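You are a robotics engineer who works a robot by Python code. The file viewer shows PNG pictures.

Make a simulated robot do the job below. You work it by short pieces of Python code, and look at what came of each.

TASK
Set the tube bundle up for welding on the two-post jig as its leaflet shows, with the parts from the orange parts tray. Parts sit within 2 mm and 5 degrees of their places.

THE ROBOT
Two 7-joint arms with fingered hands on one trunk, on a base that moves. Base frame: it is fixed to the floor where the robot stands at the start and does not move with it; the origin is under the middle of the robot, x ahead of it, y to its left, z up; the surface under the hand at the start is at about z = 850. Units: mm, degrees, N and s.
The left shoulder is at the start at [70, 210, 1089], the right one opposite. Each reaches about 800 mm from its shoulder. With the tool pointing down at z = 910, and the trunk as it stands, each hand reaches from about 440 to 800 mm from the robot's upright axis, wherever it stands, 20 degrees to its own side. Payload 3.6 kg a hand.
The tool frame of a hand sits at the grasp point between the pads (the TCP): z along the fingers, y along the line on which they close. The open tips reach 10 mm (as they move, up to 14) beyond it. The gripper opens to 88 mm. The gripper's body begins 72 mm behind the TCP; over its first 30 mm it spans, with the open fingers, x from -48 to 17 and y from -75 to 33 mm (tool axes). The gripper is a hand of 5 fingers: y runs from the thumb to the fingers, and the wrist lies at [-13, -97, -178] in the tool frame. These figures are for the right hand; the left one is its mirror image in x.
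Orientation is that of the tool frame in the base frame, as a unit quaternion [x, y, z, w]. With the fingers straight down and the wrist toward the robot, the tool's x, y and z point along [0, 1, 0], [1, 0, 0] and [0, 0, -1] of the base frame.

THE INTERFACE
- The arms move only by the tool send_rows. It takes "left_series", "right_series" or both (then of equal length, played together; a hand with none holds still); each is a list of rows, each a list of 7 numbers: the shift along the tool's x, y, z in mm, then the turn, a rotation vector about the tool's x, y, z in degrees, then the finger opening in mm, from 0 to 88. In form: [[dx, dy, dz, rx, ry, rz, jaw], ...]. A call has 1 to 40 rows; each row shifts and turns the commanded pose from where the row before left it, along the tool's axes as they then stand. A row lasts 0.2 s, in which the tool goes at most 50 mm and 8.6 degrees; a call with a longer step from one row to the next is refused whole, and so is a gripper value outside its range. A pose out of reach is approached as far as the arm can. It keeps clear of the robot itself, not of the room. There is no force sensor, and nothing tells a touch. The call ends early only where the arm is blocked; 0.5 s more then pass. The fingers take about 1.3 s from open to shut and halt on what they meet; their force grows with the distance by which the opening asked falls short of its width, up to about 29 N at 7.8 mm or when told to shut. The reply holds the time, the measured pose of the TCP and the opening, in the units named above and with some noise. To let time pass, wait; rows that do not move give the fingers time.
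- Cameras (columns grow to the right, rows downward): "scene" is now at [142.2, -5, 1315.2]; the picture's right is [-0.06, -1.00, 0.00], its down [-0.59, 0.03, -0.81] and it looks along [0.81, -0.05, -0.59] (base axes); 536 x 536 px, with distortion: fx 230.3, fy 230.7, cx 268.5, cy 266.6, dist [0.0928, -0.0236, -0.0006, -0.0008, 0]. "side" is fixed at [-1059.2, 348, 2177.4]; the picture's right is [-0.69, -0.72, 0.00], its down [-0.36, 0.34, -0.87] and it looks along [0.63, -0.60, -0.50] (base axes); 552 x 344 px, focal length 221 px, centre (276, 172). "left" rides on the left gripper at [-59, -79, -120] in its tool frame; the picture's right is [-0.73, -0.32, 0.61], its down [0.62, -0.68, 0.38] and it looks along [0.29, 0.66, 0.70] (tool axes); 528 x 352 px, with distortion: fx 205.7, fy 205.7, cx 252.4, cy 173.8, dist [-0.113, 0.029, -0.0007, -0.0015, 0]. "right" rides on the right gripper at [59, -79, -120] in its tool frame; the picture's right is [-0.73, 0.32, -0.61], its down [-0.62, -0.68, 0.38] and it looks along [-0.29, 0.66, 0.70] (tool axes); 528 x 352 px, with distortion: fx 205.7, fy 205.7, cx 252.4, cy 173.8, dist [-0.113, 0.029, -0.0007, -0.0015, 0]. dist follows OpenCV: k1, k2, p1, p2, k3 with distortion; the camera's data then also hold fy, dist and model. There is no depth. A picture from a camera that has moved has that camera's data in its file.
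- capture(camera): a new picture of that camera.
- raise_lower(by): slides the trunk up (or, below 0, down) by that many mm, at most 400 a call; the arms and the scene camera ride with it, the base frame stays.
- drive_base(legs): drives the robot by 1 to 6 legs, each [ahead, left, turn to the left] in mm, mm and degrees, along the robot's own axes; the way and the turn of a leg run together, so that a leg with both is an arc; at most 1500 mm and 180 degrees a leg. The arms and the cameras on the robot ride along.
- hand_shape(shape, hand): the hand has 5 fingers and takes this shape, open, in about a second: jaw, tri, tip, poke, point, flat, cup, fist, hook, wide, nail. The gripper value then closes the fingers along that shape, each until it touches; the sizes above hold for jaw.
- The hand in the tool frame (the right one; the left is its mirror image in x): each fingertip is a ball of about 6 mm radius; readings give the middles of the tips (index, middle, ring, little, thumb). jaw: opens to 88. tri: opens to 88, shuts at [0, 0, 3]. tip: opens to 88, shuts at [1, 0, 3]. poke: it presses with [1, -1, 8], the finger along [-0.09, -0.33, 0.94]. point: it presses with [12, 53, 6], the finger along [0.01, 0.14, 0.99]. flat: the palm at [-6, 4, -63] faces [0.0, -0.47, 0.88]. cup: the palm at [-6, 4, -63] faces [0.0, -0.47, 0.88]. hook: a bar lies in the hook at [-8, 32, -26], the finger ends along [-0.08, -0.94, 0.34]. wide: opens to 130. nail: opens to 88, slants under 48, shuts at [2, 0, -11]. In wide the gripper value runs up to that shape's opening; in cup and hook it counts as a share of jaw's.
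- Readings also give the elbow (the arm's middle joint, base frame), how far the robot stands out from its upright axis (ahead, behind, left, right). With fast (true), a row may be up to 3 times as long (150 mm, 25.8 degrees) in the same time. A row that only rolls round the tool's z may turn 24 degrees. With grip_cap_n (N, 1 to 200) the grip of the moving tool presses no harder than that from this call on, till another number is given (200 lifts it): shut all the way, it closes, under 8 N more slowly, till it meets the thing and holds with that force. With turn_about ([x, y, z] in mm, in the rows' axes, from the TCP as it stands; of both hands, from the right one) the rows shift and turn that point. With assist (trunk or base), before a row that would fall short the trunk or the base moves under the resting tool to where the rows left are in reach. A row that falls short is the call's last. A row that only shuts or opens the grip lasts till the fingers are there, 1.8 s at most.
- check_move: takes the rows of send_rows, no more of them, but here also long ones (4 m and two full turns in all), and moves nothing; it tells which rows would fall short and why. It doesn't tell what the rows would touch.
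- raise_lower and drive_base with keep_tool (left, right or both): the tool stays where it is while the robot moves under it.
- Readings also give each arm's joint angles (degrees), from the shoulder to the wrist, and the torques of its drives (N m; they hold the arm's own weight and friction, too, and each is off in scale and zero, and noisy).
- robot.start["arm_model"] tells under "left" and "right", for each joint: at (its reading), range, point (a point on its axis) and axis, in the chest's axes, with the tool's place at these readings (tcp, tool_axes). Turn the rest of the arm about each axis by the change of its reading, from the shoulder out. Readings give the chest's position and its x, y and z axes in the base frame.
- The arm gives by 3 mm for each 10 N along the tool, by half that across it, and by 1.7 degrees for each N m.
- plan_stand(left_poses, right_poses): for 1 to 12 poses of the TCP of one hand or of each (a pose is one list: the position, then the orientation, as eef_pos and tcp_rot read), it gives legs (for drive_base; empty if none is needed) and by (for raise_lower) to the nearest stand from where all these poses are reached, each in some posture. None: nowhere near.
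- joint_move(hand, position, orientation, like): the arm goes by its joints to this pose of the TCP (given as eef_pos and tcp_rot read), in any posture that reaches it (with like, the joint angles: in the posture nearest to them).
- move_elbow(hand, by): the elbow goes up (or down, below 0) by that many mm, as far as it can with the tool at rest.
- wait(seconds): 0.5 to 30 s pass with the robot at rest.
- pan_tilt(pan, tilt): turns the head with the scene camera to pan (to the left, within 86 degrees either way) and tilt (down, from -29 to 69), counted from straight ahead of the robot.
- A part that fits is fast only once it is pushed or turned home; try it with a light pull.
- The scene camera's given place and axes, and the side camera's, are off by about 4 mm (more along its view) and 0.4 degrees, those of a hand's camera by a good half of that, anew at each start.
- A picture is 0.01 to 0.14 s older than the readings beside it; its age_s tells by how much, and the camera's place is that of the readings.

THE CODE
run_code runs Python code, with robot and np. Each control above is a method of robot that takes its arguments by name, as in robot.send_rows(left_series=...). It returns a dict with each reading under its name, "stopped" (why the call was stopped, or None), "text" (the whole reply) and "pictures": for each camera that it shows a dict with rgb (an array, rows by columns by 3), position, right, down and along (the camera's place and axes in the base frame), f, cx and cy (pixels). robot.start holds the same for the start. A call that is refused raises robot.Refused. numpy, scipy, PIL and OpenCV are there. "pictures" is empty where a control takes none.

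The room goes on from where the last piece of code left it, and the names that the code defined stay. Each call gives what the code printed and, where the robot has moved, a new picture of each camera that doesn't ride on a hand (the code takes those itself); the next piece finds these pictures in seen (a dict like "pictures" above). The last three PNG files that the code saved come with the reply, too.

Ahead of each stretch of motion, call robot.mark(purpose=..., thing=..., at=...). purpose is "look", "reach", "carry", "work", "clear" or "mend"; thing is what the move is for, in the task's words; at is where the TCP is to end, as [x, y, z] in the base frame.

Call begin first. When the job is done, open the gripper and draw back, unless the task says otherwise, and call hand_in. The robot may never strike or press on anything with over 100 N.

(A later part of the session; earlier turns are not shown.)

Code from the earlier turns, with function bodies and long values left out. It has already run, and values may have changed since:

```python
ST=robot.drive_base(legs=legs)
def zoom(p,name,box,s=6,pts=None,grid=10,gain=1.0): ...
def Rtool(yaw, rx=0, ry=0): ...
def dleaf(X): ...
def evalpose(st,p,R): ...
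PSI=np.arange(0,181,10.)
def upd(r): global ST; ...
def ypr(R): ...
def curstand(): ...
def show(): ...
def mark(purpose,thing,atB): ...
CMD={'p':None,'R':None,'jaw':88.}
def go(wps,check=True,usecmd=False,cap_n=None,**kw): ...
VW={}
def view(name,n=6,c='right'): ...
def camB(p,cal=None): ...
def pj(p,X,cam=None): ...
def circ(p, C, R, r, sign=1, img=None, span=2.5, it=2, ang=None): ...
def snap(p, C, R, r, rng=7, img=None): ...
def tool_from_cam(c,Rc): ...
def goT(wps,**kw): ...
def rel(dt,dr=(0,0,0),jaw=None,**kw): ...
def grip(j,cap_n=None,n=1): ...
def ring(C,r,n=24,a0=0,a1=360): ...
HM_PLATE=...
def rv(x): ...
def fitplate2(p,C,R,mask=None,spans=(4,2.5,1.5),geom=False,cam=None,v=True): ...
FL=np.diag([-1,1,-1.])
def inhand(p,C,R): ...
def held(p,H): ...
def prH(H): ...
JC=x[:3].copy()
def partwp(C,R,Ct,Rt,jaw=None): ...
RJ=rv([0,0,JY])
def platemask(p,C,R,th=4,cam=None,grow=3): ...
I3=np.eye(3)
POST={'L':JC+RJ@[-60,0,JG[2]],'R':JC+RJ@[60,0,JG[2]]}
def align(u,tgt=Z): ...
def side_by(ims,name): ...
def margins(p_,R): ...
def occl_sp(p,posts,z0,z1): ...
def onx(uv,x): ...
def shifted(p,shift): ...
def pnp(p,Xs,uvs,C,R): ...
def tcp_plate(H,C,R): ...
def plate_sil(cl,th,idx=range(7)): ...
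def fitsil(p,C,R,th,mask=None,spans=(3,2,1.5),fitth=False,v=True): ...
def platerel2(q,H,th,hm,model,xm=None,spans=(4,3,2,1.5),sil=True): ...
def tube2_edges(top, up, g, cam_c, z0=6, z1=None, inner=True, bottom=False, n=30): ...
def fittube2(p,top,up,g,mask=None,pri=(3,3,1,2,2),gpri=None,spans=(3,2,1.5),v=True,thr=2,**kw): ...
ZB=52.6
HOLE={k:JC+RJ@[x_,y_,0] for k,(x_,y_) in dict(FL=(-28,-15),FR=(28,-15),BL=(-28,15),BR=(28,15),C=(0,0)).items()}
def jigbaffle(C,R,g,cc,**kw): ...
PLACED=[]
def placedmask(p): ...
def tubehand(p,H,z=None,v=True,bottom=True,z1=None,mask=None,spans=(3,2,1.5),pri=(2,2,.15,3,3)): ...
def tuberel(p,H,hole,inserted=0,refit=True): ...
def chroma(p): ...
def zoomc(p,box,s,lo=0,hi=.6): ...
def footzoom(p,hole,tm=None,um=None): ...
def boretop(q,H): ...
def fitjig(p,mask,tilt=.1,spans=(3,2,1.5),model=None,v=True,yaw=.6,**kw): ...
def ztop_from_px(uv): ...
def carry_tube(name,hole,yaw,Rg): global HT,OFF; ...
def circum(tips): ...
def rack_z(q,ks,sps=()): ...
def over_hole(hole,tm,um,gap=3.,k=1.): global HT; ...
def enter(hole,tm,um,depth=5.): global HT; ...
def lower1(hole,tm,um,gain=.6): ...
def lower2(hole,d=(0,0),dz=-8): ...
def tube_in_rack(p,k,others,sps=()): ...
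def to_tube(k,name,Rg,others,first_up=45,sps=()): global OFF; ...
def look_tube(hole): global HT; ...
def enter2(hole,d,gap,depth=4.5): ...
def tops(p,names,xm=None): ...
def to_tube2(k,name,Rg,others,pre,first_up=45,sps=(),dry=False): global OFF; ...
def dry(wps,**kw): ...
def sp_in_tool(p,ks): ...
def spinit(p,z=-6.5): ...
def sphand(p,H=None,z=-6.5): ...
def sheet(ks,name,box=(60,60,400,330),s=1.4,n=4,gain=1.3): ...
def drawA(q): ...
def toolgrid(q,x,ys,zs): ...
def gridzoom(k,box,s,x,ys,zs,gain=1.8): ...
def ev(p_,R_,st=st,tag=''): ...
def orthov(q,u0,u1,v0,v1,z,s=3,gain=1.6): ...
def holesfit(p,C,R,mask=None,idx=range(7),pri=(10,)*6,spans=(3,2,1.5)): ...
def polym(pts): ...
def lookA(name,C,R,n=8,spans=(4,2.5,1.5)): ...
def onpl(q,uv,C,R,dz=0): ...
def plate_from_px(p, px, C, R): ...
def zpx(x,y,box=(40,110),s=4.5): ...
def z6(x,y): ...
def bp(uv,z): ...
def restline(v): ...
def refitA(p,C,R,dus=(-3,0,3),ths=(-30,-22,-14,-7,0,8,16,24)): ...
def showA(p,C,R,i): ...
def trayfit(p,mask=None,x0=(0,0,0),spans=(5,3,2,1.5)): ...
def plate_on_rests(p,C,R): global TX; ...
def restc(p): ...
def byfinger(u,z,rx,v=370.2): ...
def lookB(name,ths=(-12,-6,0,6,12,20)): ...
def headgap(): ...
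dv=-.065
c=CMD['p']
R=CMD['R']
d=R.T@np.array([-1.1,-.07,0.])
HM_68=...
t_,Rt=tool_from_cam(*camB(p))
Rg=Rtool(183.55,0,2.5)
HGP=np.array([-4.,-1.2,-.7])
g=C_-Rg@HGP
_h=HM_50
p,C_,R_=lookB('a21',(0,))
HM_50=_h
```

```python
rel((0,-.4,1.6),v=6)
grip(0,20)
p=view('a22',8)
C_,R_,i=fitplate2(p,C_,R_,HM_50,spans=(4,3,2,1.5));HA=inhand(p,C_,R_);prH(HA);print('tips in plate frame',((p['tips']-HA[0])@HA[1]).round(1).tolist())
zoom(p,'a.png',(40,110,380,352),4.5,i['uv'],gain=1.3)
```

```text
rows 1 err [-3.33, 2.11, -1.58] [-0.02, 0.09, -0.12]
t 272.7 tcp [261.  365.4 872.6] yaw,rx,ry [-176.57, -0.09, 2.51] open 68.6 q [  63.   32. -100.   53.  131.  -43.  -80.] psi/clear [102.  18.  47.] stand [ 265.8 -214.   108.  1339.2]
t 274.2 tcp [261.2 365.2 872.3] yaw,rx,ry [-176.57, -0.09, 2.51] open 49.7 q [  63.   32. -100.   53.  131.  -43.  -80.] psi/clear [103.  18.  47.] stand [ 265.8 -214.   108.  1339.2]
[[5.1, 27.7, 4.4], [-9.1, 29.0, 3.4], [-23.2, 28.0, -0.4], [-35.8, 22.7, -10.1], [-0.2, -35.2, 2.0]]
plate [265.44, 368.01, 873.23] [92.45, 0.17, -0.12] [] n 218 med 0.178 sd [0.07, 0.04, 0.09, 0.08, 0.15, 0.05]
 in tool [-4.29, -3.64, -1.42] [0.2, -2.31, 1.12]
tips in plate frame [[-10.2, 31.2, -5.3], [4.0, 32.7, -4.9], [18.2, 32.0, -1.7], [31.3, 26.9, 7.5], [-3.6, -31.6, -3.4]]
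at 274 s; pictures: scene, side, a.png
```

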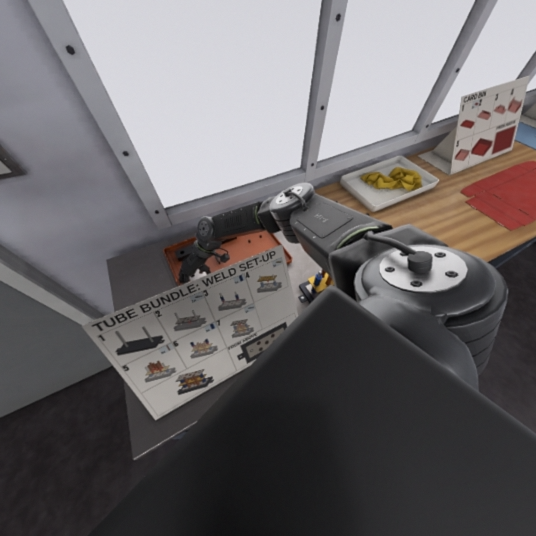

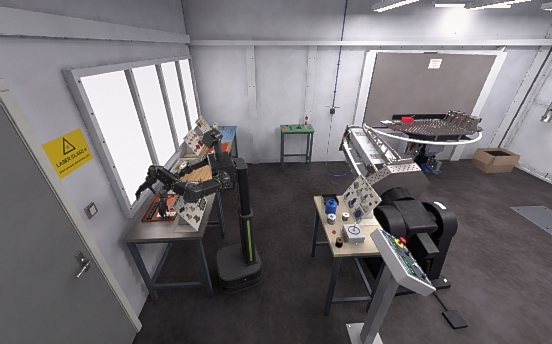

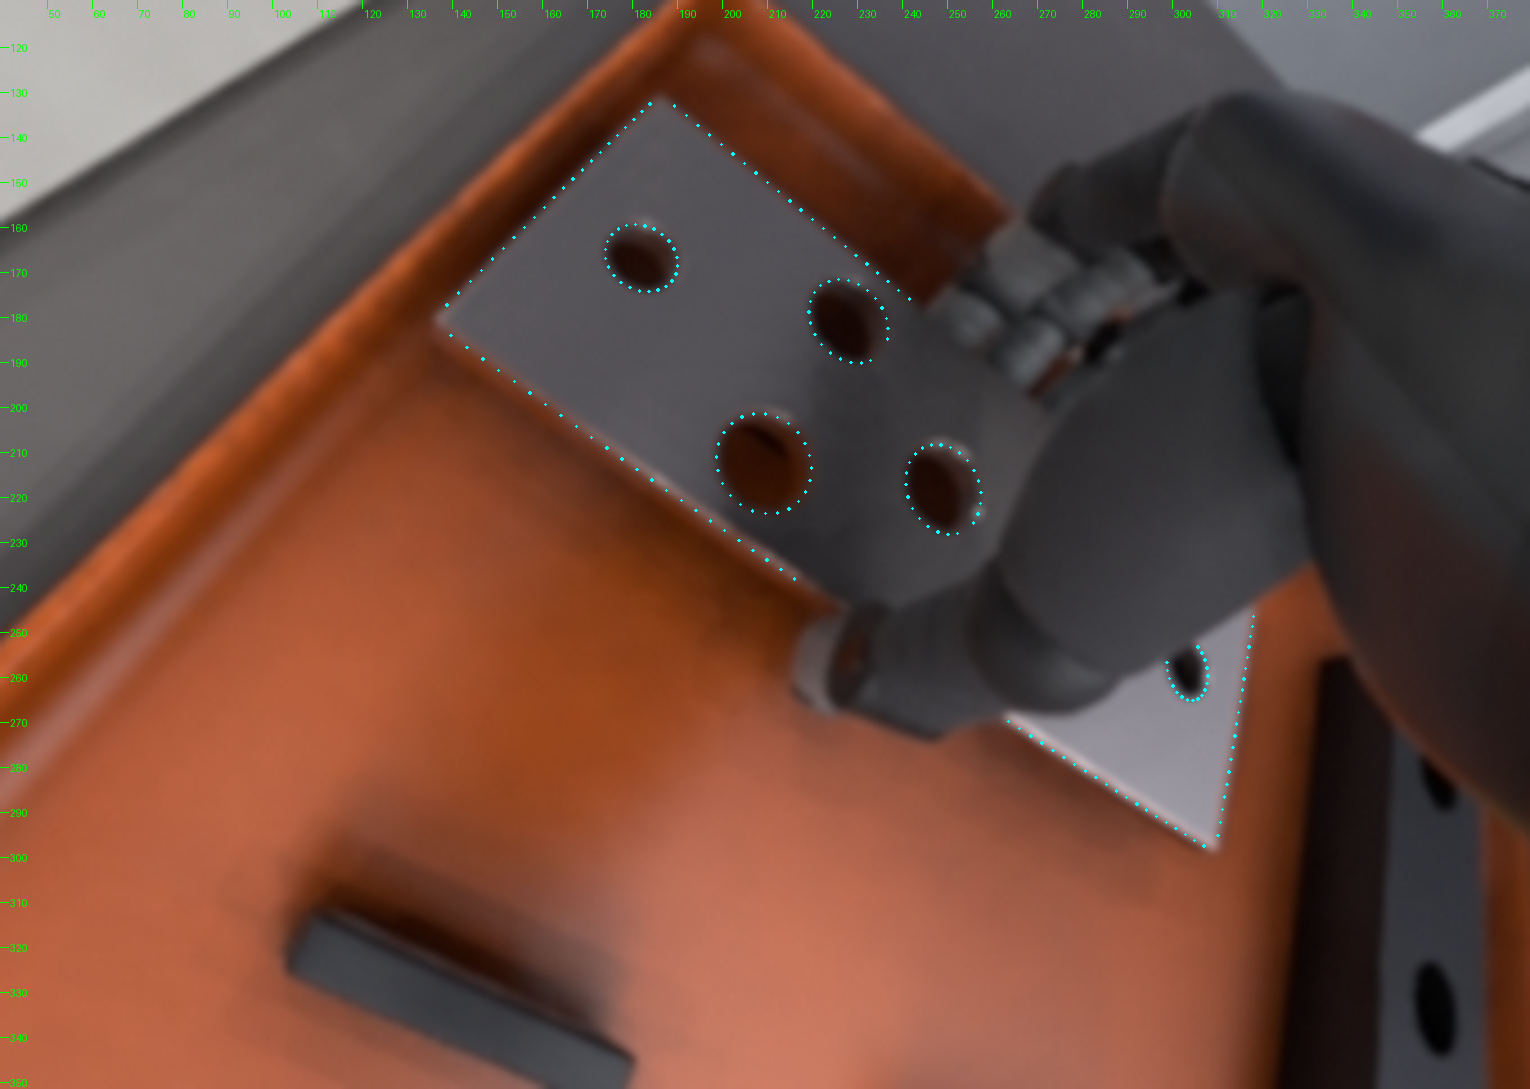

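```python
mark('carry','steel plate',JC+[0,0,101])
c=CMD['p'];go([(c+[0,3,30],CMD['R'],None)],usecmd=True,v=12)
p=view('a23',8)
C_,R_,i=fitplate2(p,*held(p,HA),HM_50,spans=(4,3,2,1.5));HA=inhand(p,C_,R_);prH(HA);print('tips in plate frame',((p['tips']-HA[0])@HA[1]).round(1).tolist())
zoom(p,'a.png',(40,110,380,352),4.5,i['uv'],gain=1.3)
# carry path, dry
OFF=np.array([-2.3,.3,-1.8]);c0=CMD['p']+OFF;hov,Rj=tcp_plate(HA,JC+[0,45,140],RJ);print(hov,ypr(Rj))
wpsC=[(c0+[5,8,55],CMD['R'],None),([400,405,995],Rtool(150,0,2.5),None),([570,365,1015],Rtool(112,0,2.5),None),([hov[0],hov[1]+60,hov[2]+5],Rj,None),(hov,Rj,None)]
rows,Pk,Rk=dry(wpsC,v=34,w=6,blend=35);st=np.array(curstand())
for P_,Rr in zip(Pk,Rk):
    r=evalpose(st,P_,Rr);q,m,cl,E,W=r;crn=(np.array([[75,27,0],[75,-27,0],[-75,27,0],[-75,-27,0.]])@HA[1].T+HA[0])@Rr.T+P_
    print(P_.round(),round(ypr(Rr)[0]),'cam',round(dleaf(P_+Rr@np.array([59,-79,-120.]))),'plate',round(dleaf(crn).min()),' '.join('%d:%d/%d'%(PSI[j],m[j],cl[j]) for j in range(8,14)))
```

```text
rows 5 err [-4.33, 2.08, -1.68] [-0.02, 0.09, -0.12]
t 275.7 tcp [260.  368.4 902.5] yaw,rx,ry [-176.57, -0.09, 2.51] open 43.3 q [  67.   35. -101.   59.  128.  -44.  -76.] psi/clear [102.  38.  67.] stand [ 265.1 -211.9  108.  1338.9]
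plate [262.41, 372.1, 903.64] [91.08, -0.26, 0.15] [] n 221 med 0.162 sd [0.08, 0.04, 0.1, 0.09, 0.16, 0.06]
 in tool [-4.16, -2.58, -1.15] [0.07, -2.72, 2.58]
tips in plate frame [[-10.3, 30.6, -4.9], [3.1, 31.0, -4.4], [17.6, 31.4, -1.6], [30.0, 26.9, 7.2], [-4.1, -30.7, -3.8]]
[ 641.2  207.1 1005.1] [93.  -0.1  2.7]
21 every row is in reach
right fingertips at the last pose, as now bent (base frame): [[911.0, -358.0, 1002.0], [921.0, -366.0, 1002.0], [932.0, -375.0, 1005.0], [939.0, -387.0, 1014.0], [876.0, -408.0, 1003.0]]
[264. 366. 904.] -176 cam 143 plate 185 80:27/4 90:31/20 100:36/36 110:26/49 120:12/59 130:-1/69
[266. 368. 919.] -176 cam 137 plate 180 80:26/12 90:31/29 100:35/45 110:27/58 120:13/70 130:-1/79
[271. 373. 948.] -176 cam 129 plate 169 80:23/30 90:29/48 100:34/64 110:28/77 120:14/90 130:0/98
[287. 378. 963.] 179 cam 123 plate 164 80:24/41 90:30/57 100:35/72 110:30/87 120:16/98 130:1/107
[309. 383. 971.] 173 cam 120 plate 163 80:26/45 90:32/61 100:37/77 110:32/88 120:18/100 130:2/109
[332. 389. 977.] 168 cam 117 plate 163 80:27/53 90:33/67 100:39/80 110:35/91 120:20/102 130:3/109
[355. 394. 983.] 162 cam 116 plate 164 80:28/60 90:35/73 100:41/86 110:35/95 120:20/103 130:5/111
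[378. 399. 990.] 156 cam 115 plate 165 80:29/69 90:36/82 100:42/91 110:35/100 120:19/108 130:5/113
[401. 401. 995.] 150 cam 112 plate 165 80:30/77 90:37/87 100:44/96 110:34/104 120:17/109 130:3/114
[ 427.  399. 1000.] 145 cam 106 plate 162 80:31/84 90:38/94 100:45/101 110:34/106 120:14/111 130:0/115
[ 453.  393. 1003.] 139 cam 98 plate 158 80:32/91 90:39/98 100:46/104 110:33/108 120:11/111 130:-3/113
[ 478.  387. 1006.] 133 cam 91 plate 154 80:32/98 90:40/104 100:47/108 110:32/110 120:6/113 130:1/113
[ 504.  381. 1009.] 127 cam 88 plate 150 80:32/107 90:40/110 100:47/113 110:30/115 120:0/115 130:7/115
[ 530.  375. 1012.] 121 cam 90 plate 147 80:33/115 90:40/118 100:47/120 110:27/120 120:6/120 130:14/120
[ 555.  367. 1015.] 116 cam 94 plate 145 80:32/124 90:40/126 100:45/126 110:18/126 120:20/126 130:23/126
[ 578.  352. 1016.] 110 cam 95 plate 140 80:32/130 90:38/130 100:28/130 110:42/130 120:42/130 130:37/130
[ 599.  327. 1015.] 105 cam 95 plate 131 80:31/132 90:21/132 100:5/132 110:37/132 120:37/132 130:37/132
[ 619.  301. 1014.] 100 cam 100 plate 123 80:21/139 90:11/139 100:14/139 110:33/139 120:33/139 130:33/139
[ 636.  273. 1012.] 94 cam 109 plate 119 80:15/148 90:11/148 100:18/148 110:29/148 120:29/148 130:29/148
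[ 643.  242. 1010.] 93 cam 121 plate 108 80:12/158 90:15/158 100:20/158 110:25/158 120:25/158 130:25/158
[ 644.  218. 1008.] 93 cam 130 plate 99 80:12/165 90:16/165 100:20/165 110:22/165 120:22/165 130:22/165
[ 644.  207. 1007.] 93 cam 135 plate 95 80:9/169 90:15/169 100:20/169 110:20/169 120:20/169 130:20/169
at 276 s; pictures: scene, side, a.png
```

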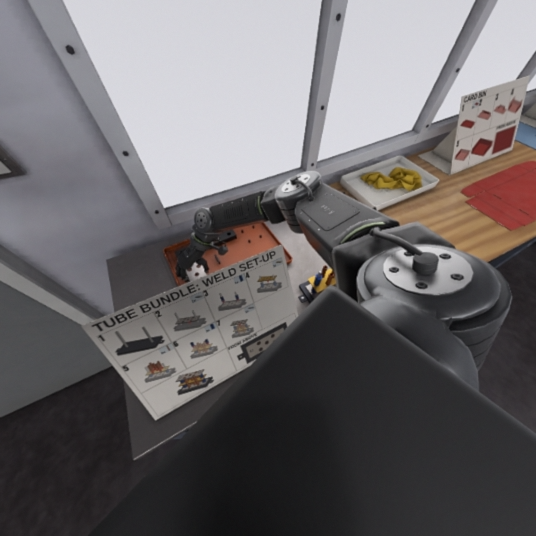

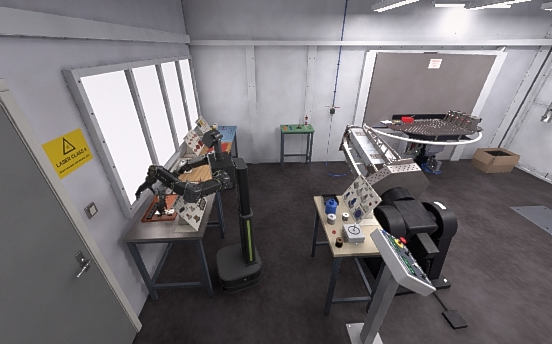

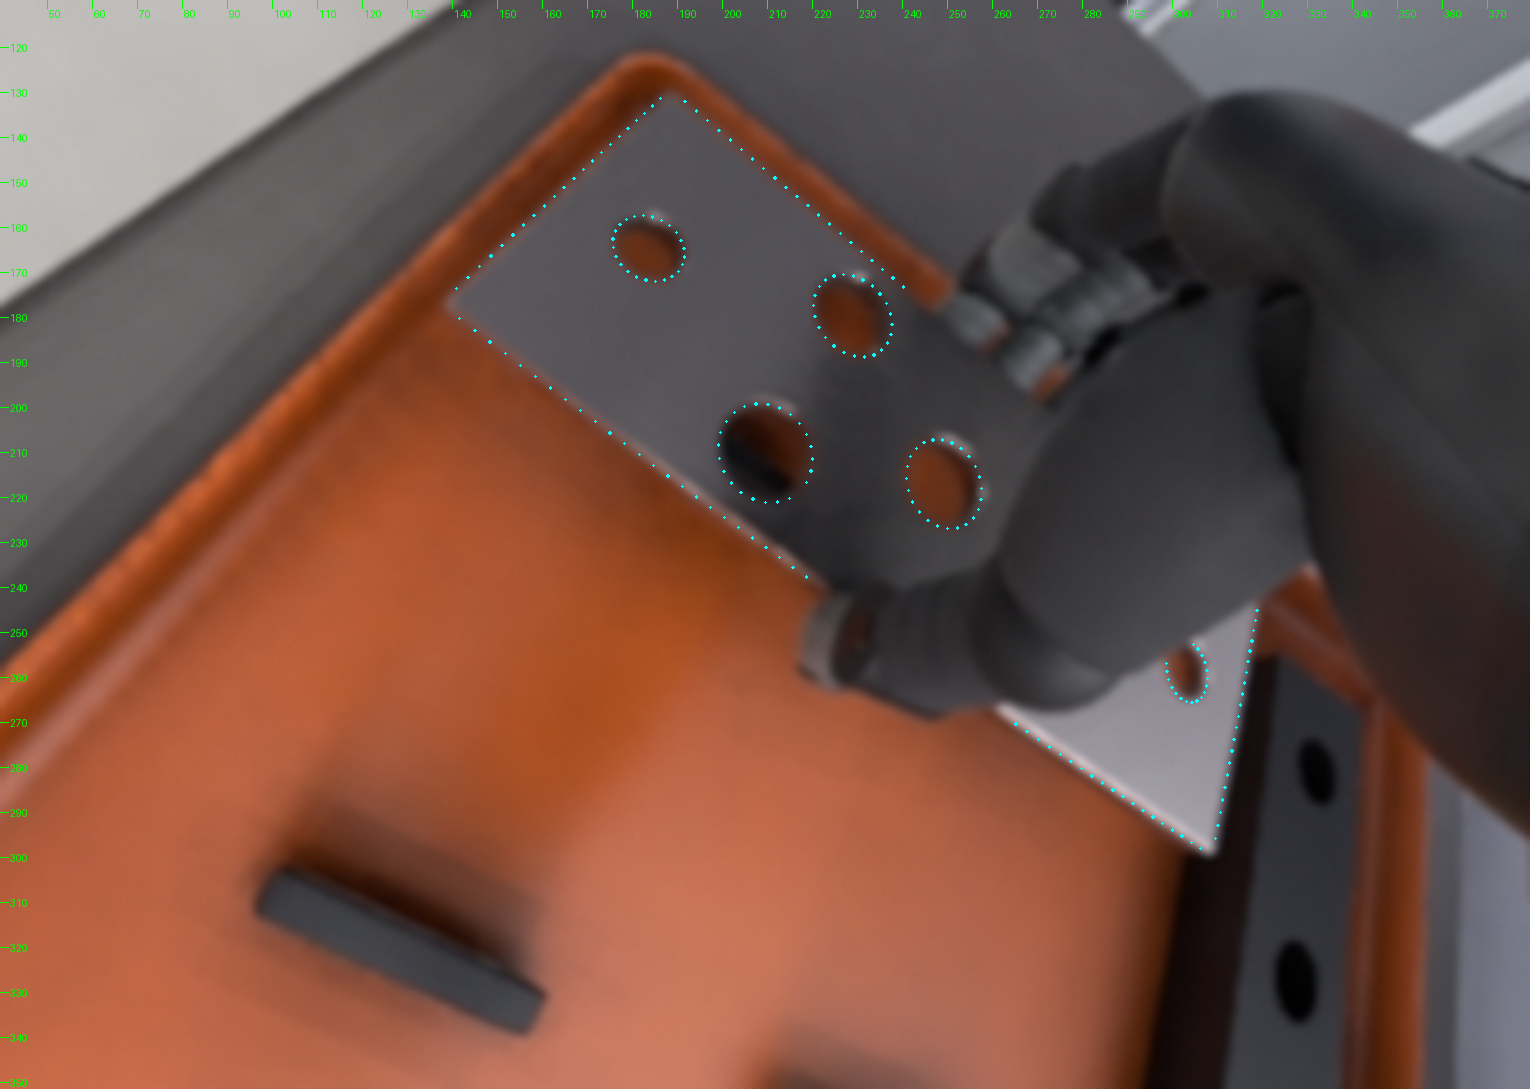

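```python
goT(wpsC,v=34,w=6,blend=35)
p=view('k1',8)
C_,R_,i=fitplate2(p,*held(p,HA),HM_50,spans=(4,3,2,1.5));HA=inhand(p,C_,R_);prH(HA);print('tips in plate frame',((p['tips']-HA[0])@HA[1]).round(1).tolist())
xm=placedmask(p)|occl_sp(p,['L','R'],ZB,ZB+43)
Cm,Rm_,H2,uv=platerel2(p,HA,6,HM_50,jigbaffle,xm,sil=False)
zoom(p,'a.png',(40,110,380,352),4.5,uv,gain=1.1)
```

```text
rows 21 err [-4.47, -0.48, -0.38] [-0.09, -0.04, 0.03]
t 280.4 tcp [ 639.   206.3 1006.5] yaw,rx,ry [93.01, -0.05, 2.68] open 43.0 q [  92.  122. -123.  124.   49.  -31.   37.] psi/clear [105. 166. 310.] stand [ 267.2 -213.9  108.  1336.3]
plate [645.68, 206.79, 1005.62] [1.69, 0.26, -0.04] [] n 216 med 0.12 sd [0.04, 0.07, 0.1, 0.16, 0.1, 0.06]
 in tool [-5.26, -1.54, -0.04] [0.06, -2.37, 1.49]
tips in plate frame [[-10.7, 29.7, -3.8], [2.7, 29.8, -3.2], [17.2, 30.0, -0.3], [29.5, 25.3, 8.6], [-3.1, -31.4, -2.3]]
jig shift [-0.18, -0.81, -1.62, 0.07] n 137 med 0.218
   plate rel jig [0.36, 47.86, 141.21] [-0.04, 0.26, 1.22] med 0.12 holes [[0.38, 46.58, 22.69], [0.34, 49.14, 22.14]]
 in tool [-5.26, -1.54, -0.04] [0.06, -2.37, 1.49]
at 280 s; pictures: scene, side, a.png
```

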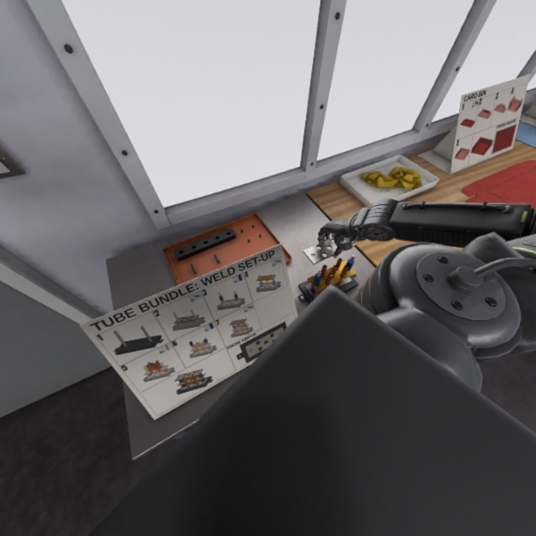

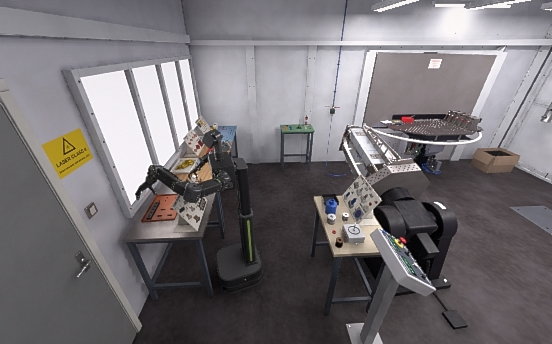

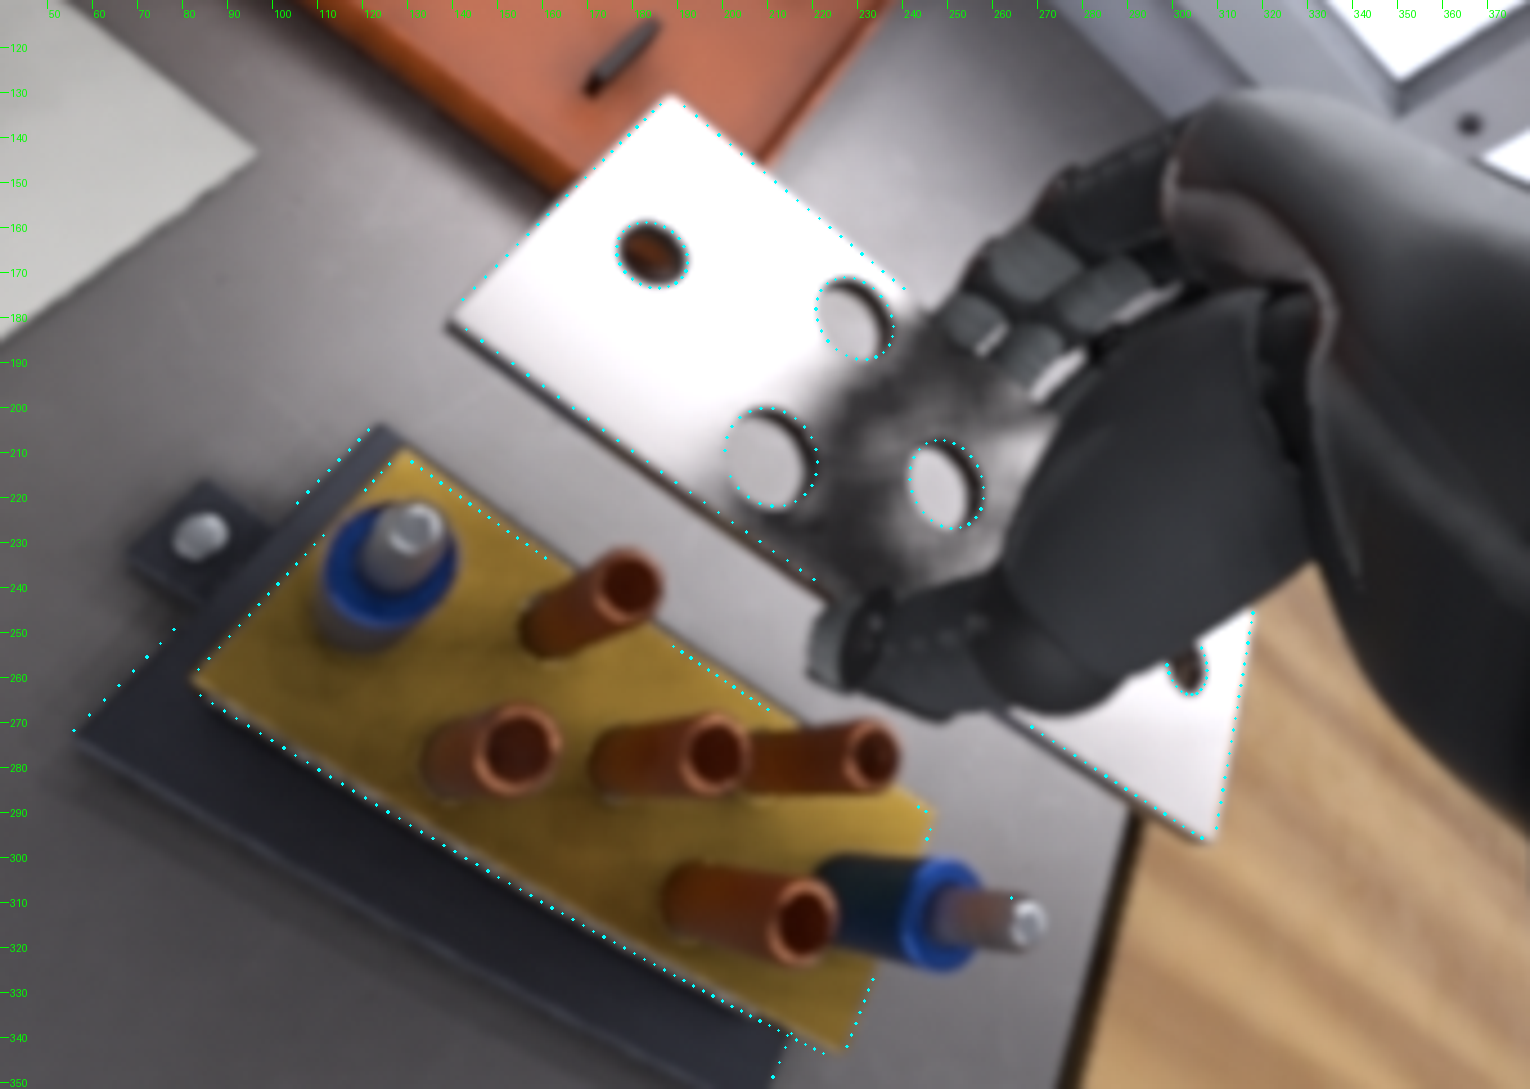

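```python
def jigfit_now(p,C,R,hm):
    mk=hm|platemask(p,C,R,6)|placedmask(p)|occl_sp(p,['L','R'],ZB,ZB+43)
    return fitjig(p,mk,.1,model=jigbaffle,spans=(4,3,2,1.5))
Cj,Rj_,ij=jigfit_now(p,C_,R_,HM_50);Q=Rj_@RJ.T
def J(X): return Cj+(np.array(X)-JC)@Q.T
pts=[]
for h in PLACED:
    X=J(HOLE[h]+[0,0,103.5]);c=circ(p,snap(p,X,I3,4.5,3),I3,4.5);print(h,(c[0]-X).round(2) if c is not None else None);pts.append(pj(p,J(ring(HOLE[h]+[0,0,103.5],5,16)[0])))
for k in 'LR':
    pts.append(pj(p,J(ring(POST[k],3,12)[0])));pts.append(pj(p,J(ring(POST[k]-[0,0,5],5,16)[0])));pts.append(pj(p,J(ring(POST[k]*[1,1,0]+[0,0,JC[2]+ZB+43],9.7,24)[0])))
side_by([zoom(p,None,(100,210,190,295),9,np.vstack(pts),gain=1.3),zoom(p,None,(185,255,280,335),9,np.vstack(pts),gain=1.3)],'a.png')
C3,R3,i3=fitsil(p,C_,R_,6,HM_50,spans=(2,1.5));prH(inhand(p,C3,R3));C4,R4,_=holesfit(p,C_,R_,HM_50);prH(inhand(p,C4,R4))
```

```text
jig shift [-0.18, -0.81, -1.62, 0.07] n 137 med 0.218
FL [0.2 1.9 0. ]
FR [-0.3  1.5  0. ]
BL [0.6 1.9 0. ]
BR [-0.1  1.2  0. ]
C [0.2 1.8 0. ]
sil [645.65, 207.12, 1005.38] [1.5, -0.03, 0.01] th 6.0 n 209 med 0.134 sd [0.05, 0.07, 0.11, 0.2, 0.11, 0.06, 0.0]
 in tool [-5.26, -1.21, 0.2] [0.01, -2.66, 1.69]
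holes [645.61, 206.97, 1005.27] [1.44, 0.08, 0.34] n 111 med 0.167 sd [0.05, 0.16, 0.22, 0.39, 0.19, 0.13]
 in tool [-5.21, -1.36, 0.31] [-0.32, -2.56, 1.74]
at 280 s; pictures: a.png
```

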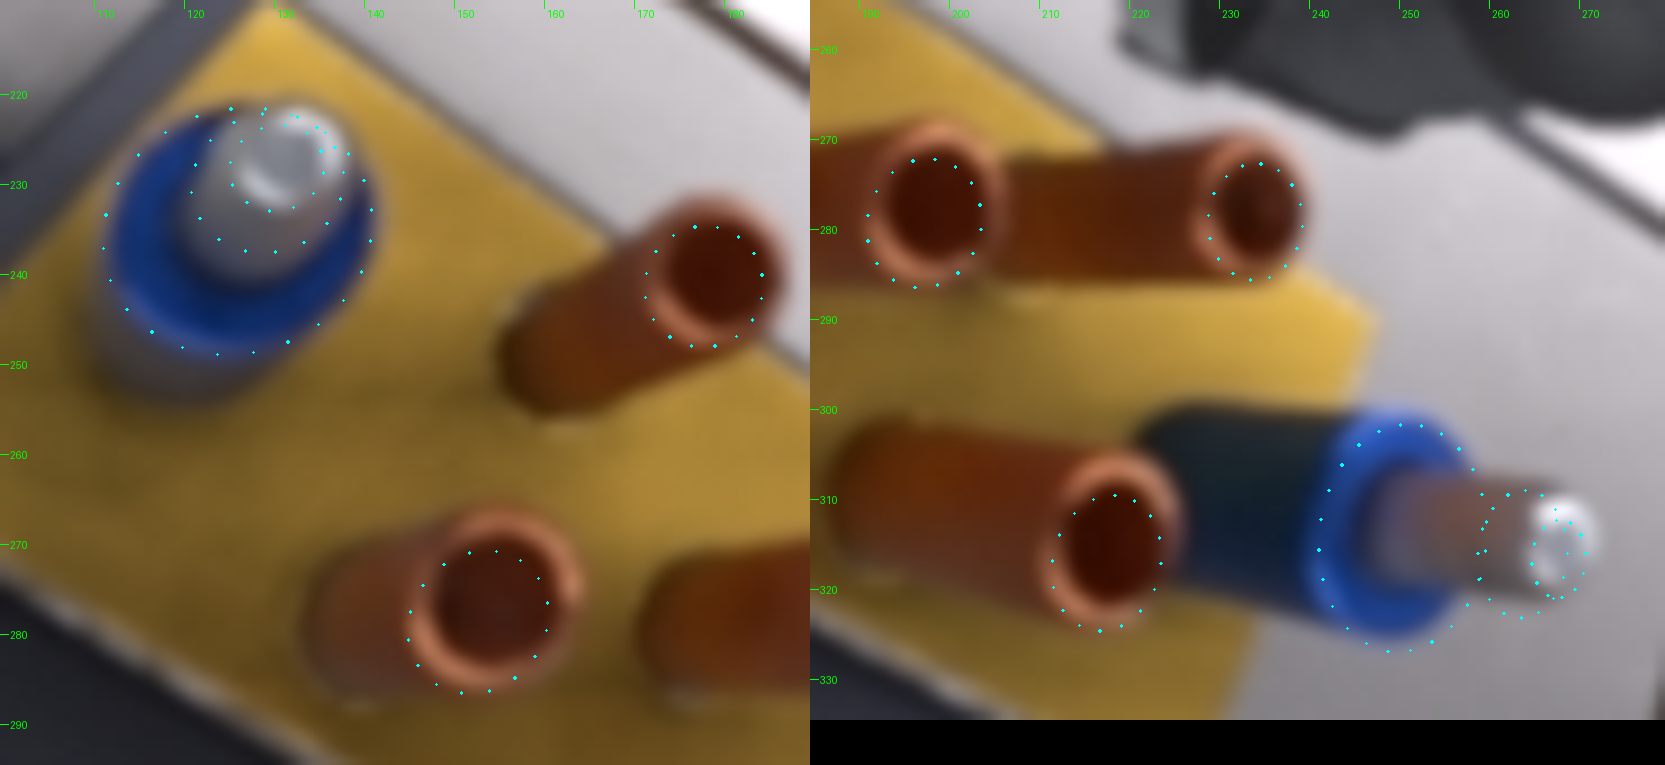

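```python
Cm2=Cm+[-.1,-1.2,0];Rm2=RJ@rv([0,.1,1.05])
go([partwp(Cm2,Rm2,JC+[0,3,135],RJ),partwp(Cm2,Rm2,JC+[0,0,128.8],RJ)],usecmd=True,v=14,blend=5)
p=view('k2',8)
xm=placedmask(p)|occl_sp(p,['L','R'],ZB,ZB+43)
Cm,Rm_,HA,uv=platerel2(p,HA,6,HM_50,jigbaffle,xm,sil=False)
_=platerel2(p,HA,6,HM_50,jigbaffle,xm,sil=True)
zoom(p,'a.png',(80,110,340,330),5.5,uv,gain=1.1)
```

```text
rows 6 err [-3.22, 1.98, -0.06] [-0.3, 0.23, 0.25]
t 282.0 tcp [640.  162.2 994.4] yaw,rx,ry [92.18, 0.16, 2.86] open 43.0 q [  91.  130. -127.  128.   43.  -28.   37.] psi/clear [108. 184. 310.] stand [ 267.2 -214.3  108.  1336.3]
jig shift [-0.53, 0.59, -1.27, 0.26] n 95 med 0.207
   plate rel jig [0.62, -0.53, 129.39] [0.02, 0.31, 0.12] med 0.154 holes [[0.63, -0.65, 10.91], [0.62, -0.4, 10.26]]
 in tool [-5.33, -1.53, 0.07] [-0.03, -2.35, 1.48]
jig shift [-0.54, 0.58, -1.25, 0.27] n 94 med 0.21
   plate rel jig [0.79, -0.19, 129.08] [0.41, 0.11, 0.03] med 0.224 holes [[0.79, -0.23, 10.4], [0.79, -0.16, 10.16]]
 in tool [-5.5, -1.21, 0.35] [-0.42, -2.55, 1.55]
at 282 s; pictures: scene, side, a.png
```

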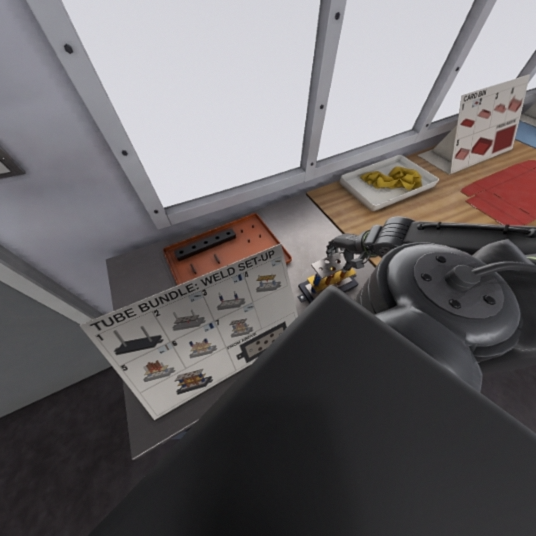

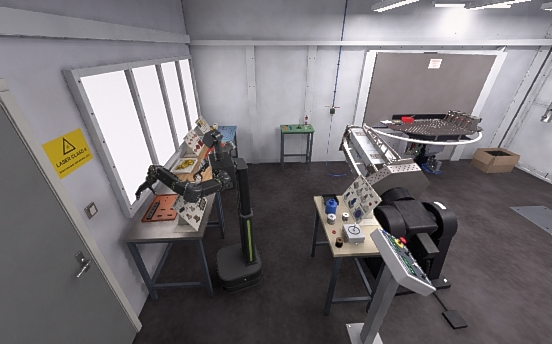

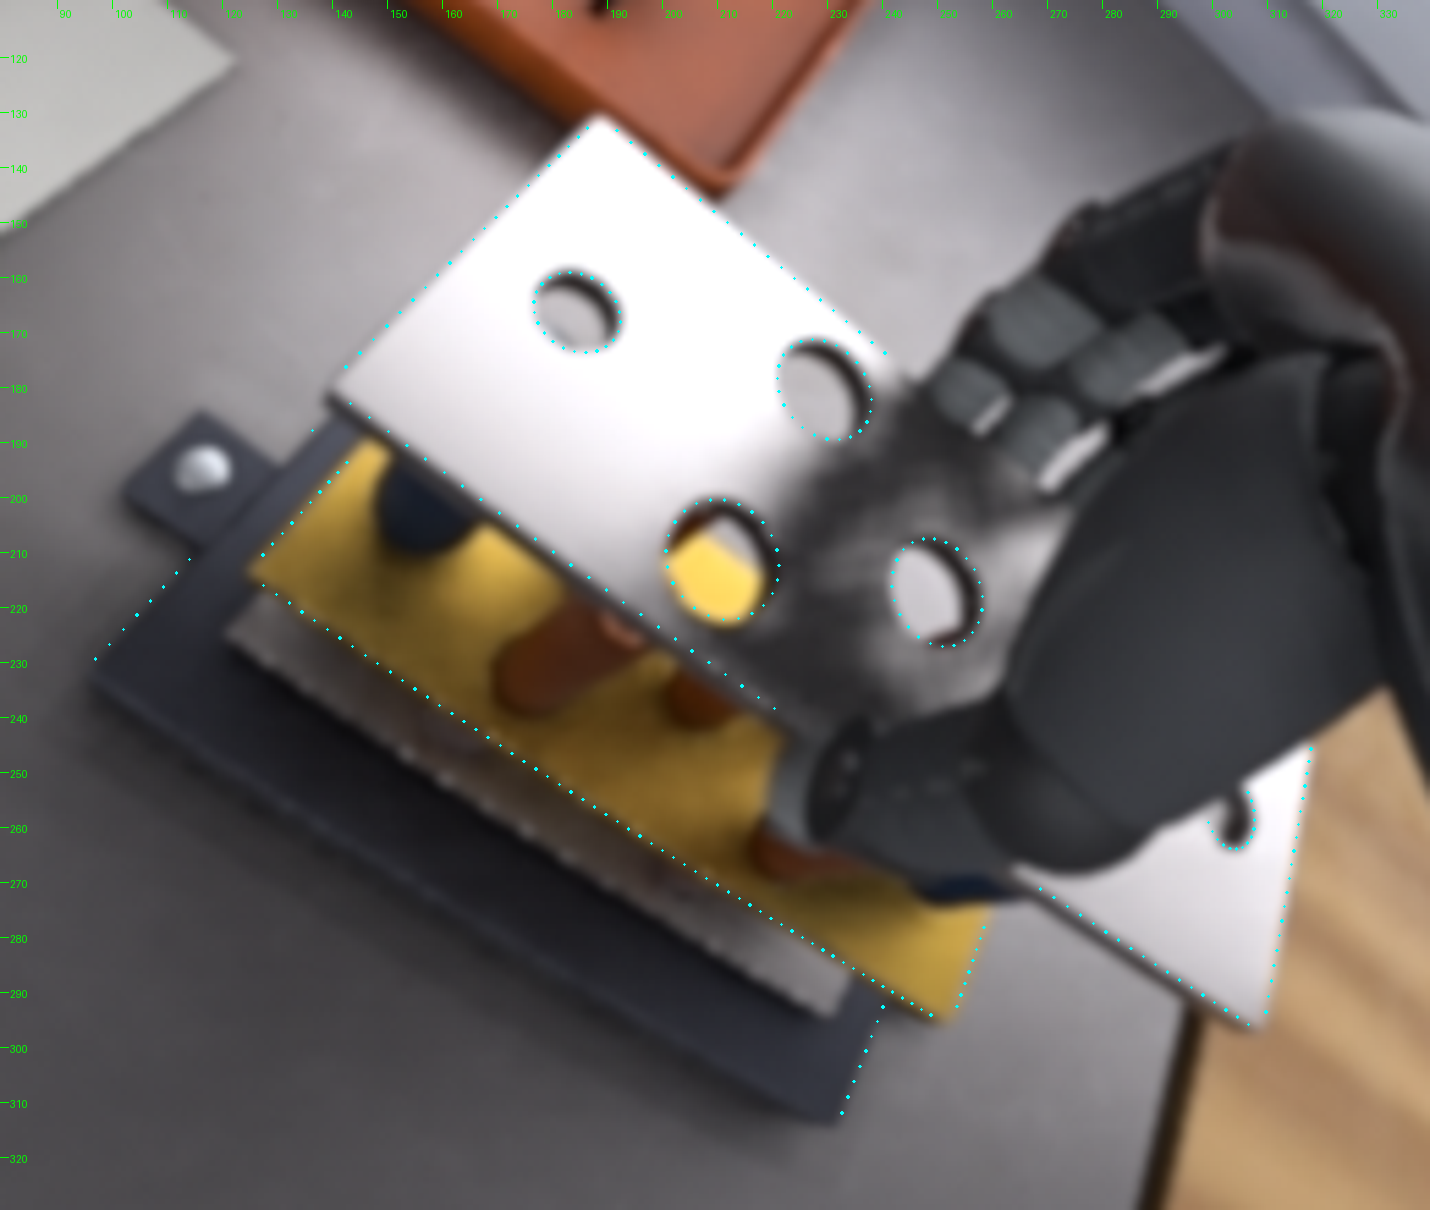

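```python
R=CMD['R'];c=CMD['p']
go([(c+[-.5,.1,-3],R,None),(c+[-.5,.1,-15.3],R,None)],usecmd=True,v=3,blend=.5)
p=view('k3',8)
xm=placedmask(p)|occl_sp(p,['L','R'],ZB,ZB+43)
Cm,Rm_,HA,uv=platerel2(p,HA,6,HM_50,jigbaffle,xm,sil=False);print(p['tips'].tolist())
zoom(p,'a.png',(80,110,340,330),5.5,gain=1.0)
```

```text
rows 7 err [-2.57, 2.01, -0.56] [-0.3, 0.23, 0.25]
t 283.7 tcp [640.2 162.3 978.6] yaw,rx,ry [92.18, 0.16, 2.86] open 43.0 q [  95.  130. -132.  126.   42.  -28.   36.] psi/clear [107. 179. 311.] stand [ 266.1 -215.   108.  1337.4]
jig shift [-0.29, 0.91, -1.19, -0.09] n 91 med 0.185
   plate rel jig [0.69, 0.33, 114.14] [-0.05, 0.62, 0.12] med 0.137 holes [[0.69, 0.2, -4.0], [0.68, 0.46, -5.31]]
 in tool [-5.16, -1.59, 0.02] [0.01, -2.12, 1.74]
[[4.5, 28.4, 4.2], [-8.9, 28.2, 3.1], [-23.2, 28.0, -0.4], [-35.0, 23.0, -9.8], [0.8, -32.6, 1.7]]
at 284 s; pictures: scene, side, a.png
```

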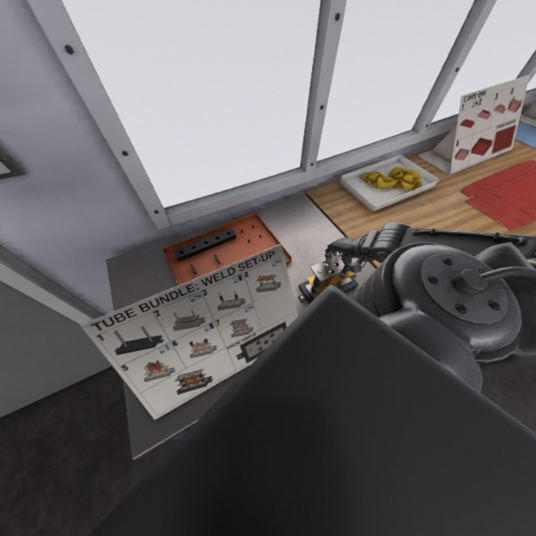

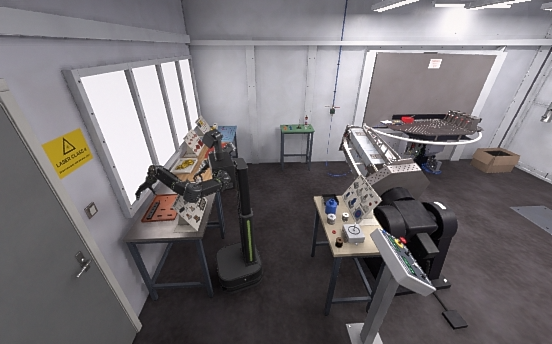

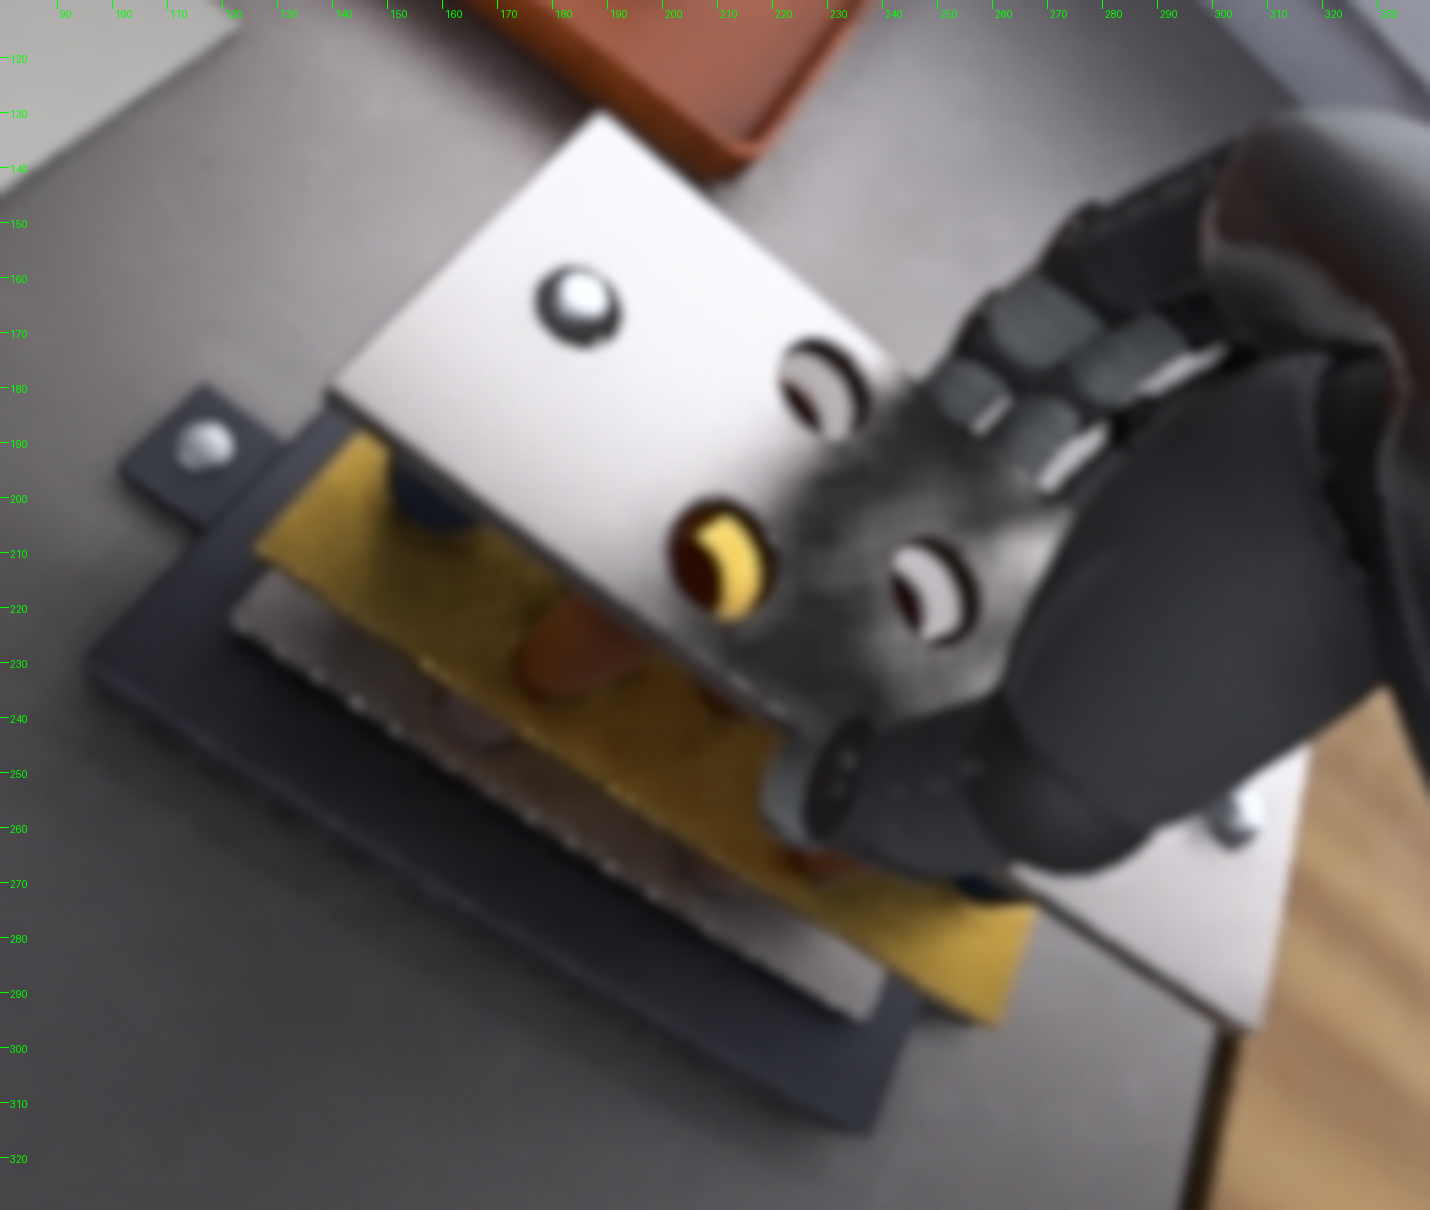

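```python
R=CMD['R'];c=CMD['p']
go([(c+[-.4,-.2,-2],R,None),(c+[-.4,-.2,-10.6],R,None)],usecmd=True,v=2.5,blend=.5)
p=view('k4',8)
xm=placedmask(p)|occl_sp(p,['L','R'],ZB,ZB+43)
Cm,Rm_,HA,uv=platerel2(p,HA,6,HM_50,jigbaffle,xm,sil=False);print(p['tips'].tolist())
zoom(p,'a.png',(80,110,340,330),5.5,gain=1.0)
```

```text
rows 6 err [-2.26, 0.94, -1.86] [-0.3, 0.23, 0.25]
t 285.3 tcp [640.1 161.  966.7] yaw,rx,ry [92.18, 0.16, 2.86] open 42.7 q [  97.  130. -135.  125.   40.  -28.   37.] psi/clear [107. 176. 311.] stand [ 266.5 -214.9  108.  1337.4]
jig shift [-0.8, 1.0, -0.05, -0.09] n 85 med 0.225
   plate rel jig [0.04, -0.47, 102.11] [0.49, 0.26, 0.12] med 0.129 holes [[0.04, -0.59, -16.42], [0.03, -0.34, -16.97]]
 in tool [-4.98, -1.55, 0.44] [-0.58, -2.5, 1.76]
[[5.3, 27.8, 3.9], [-10.7, 27.6, 2.8], [-23.2, 28.0, -0.4], [-35.0, 23.0, -9.8], [0.1, -33.7, 2.3]]
at 285 s; pictures: scene, side, a.png
```

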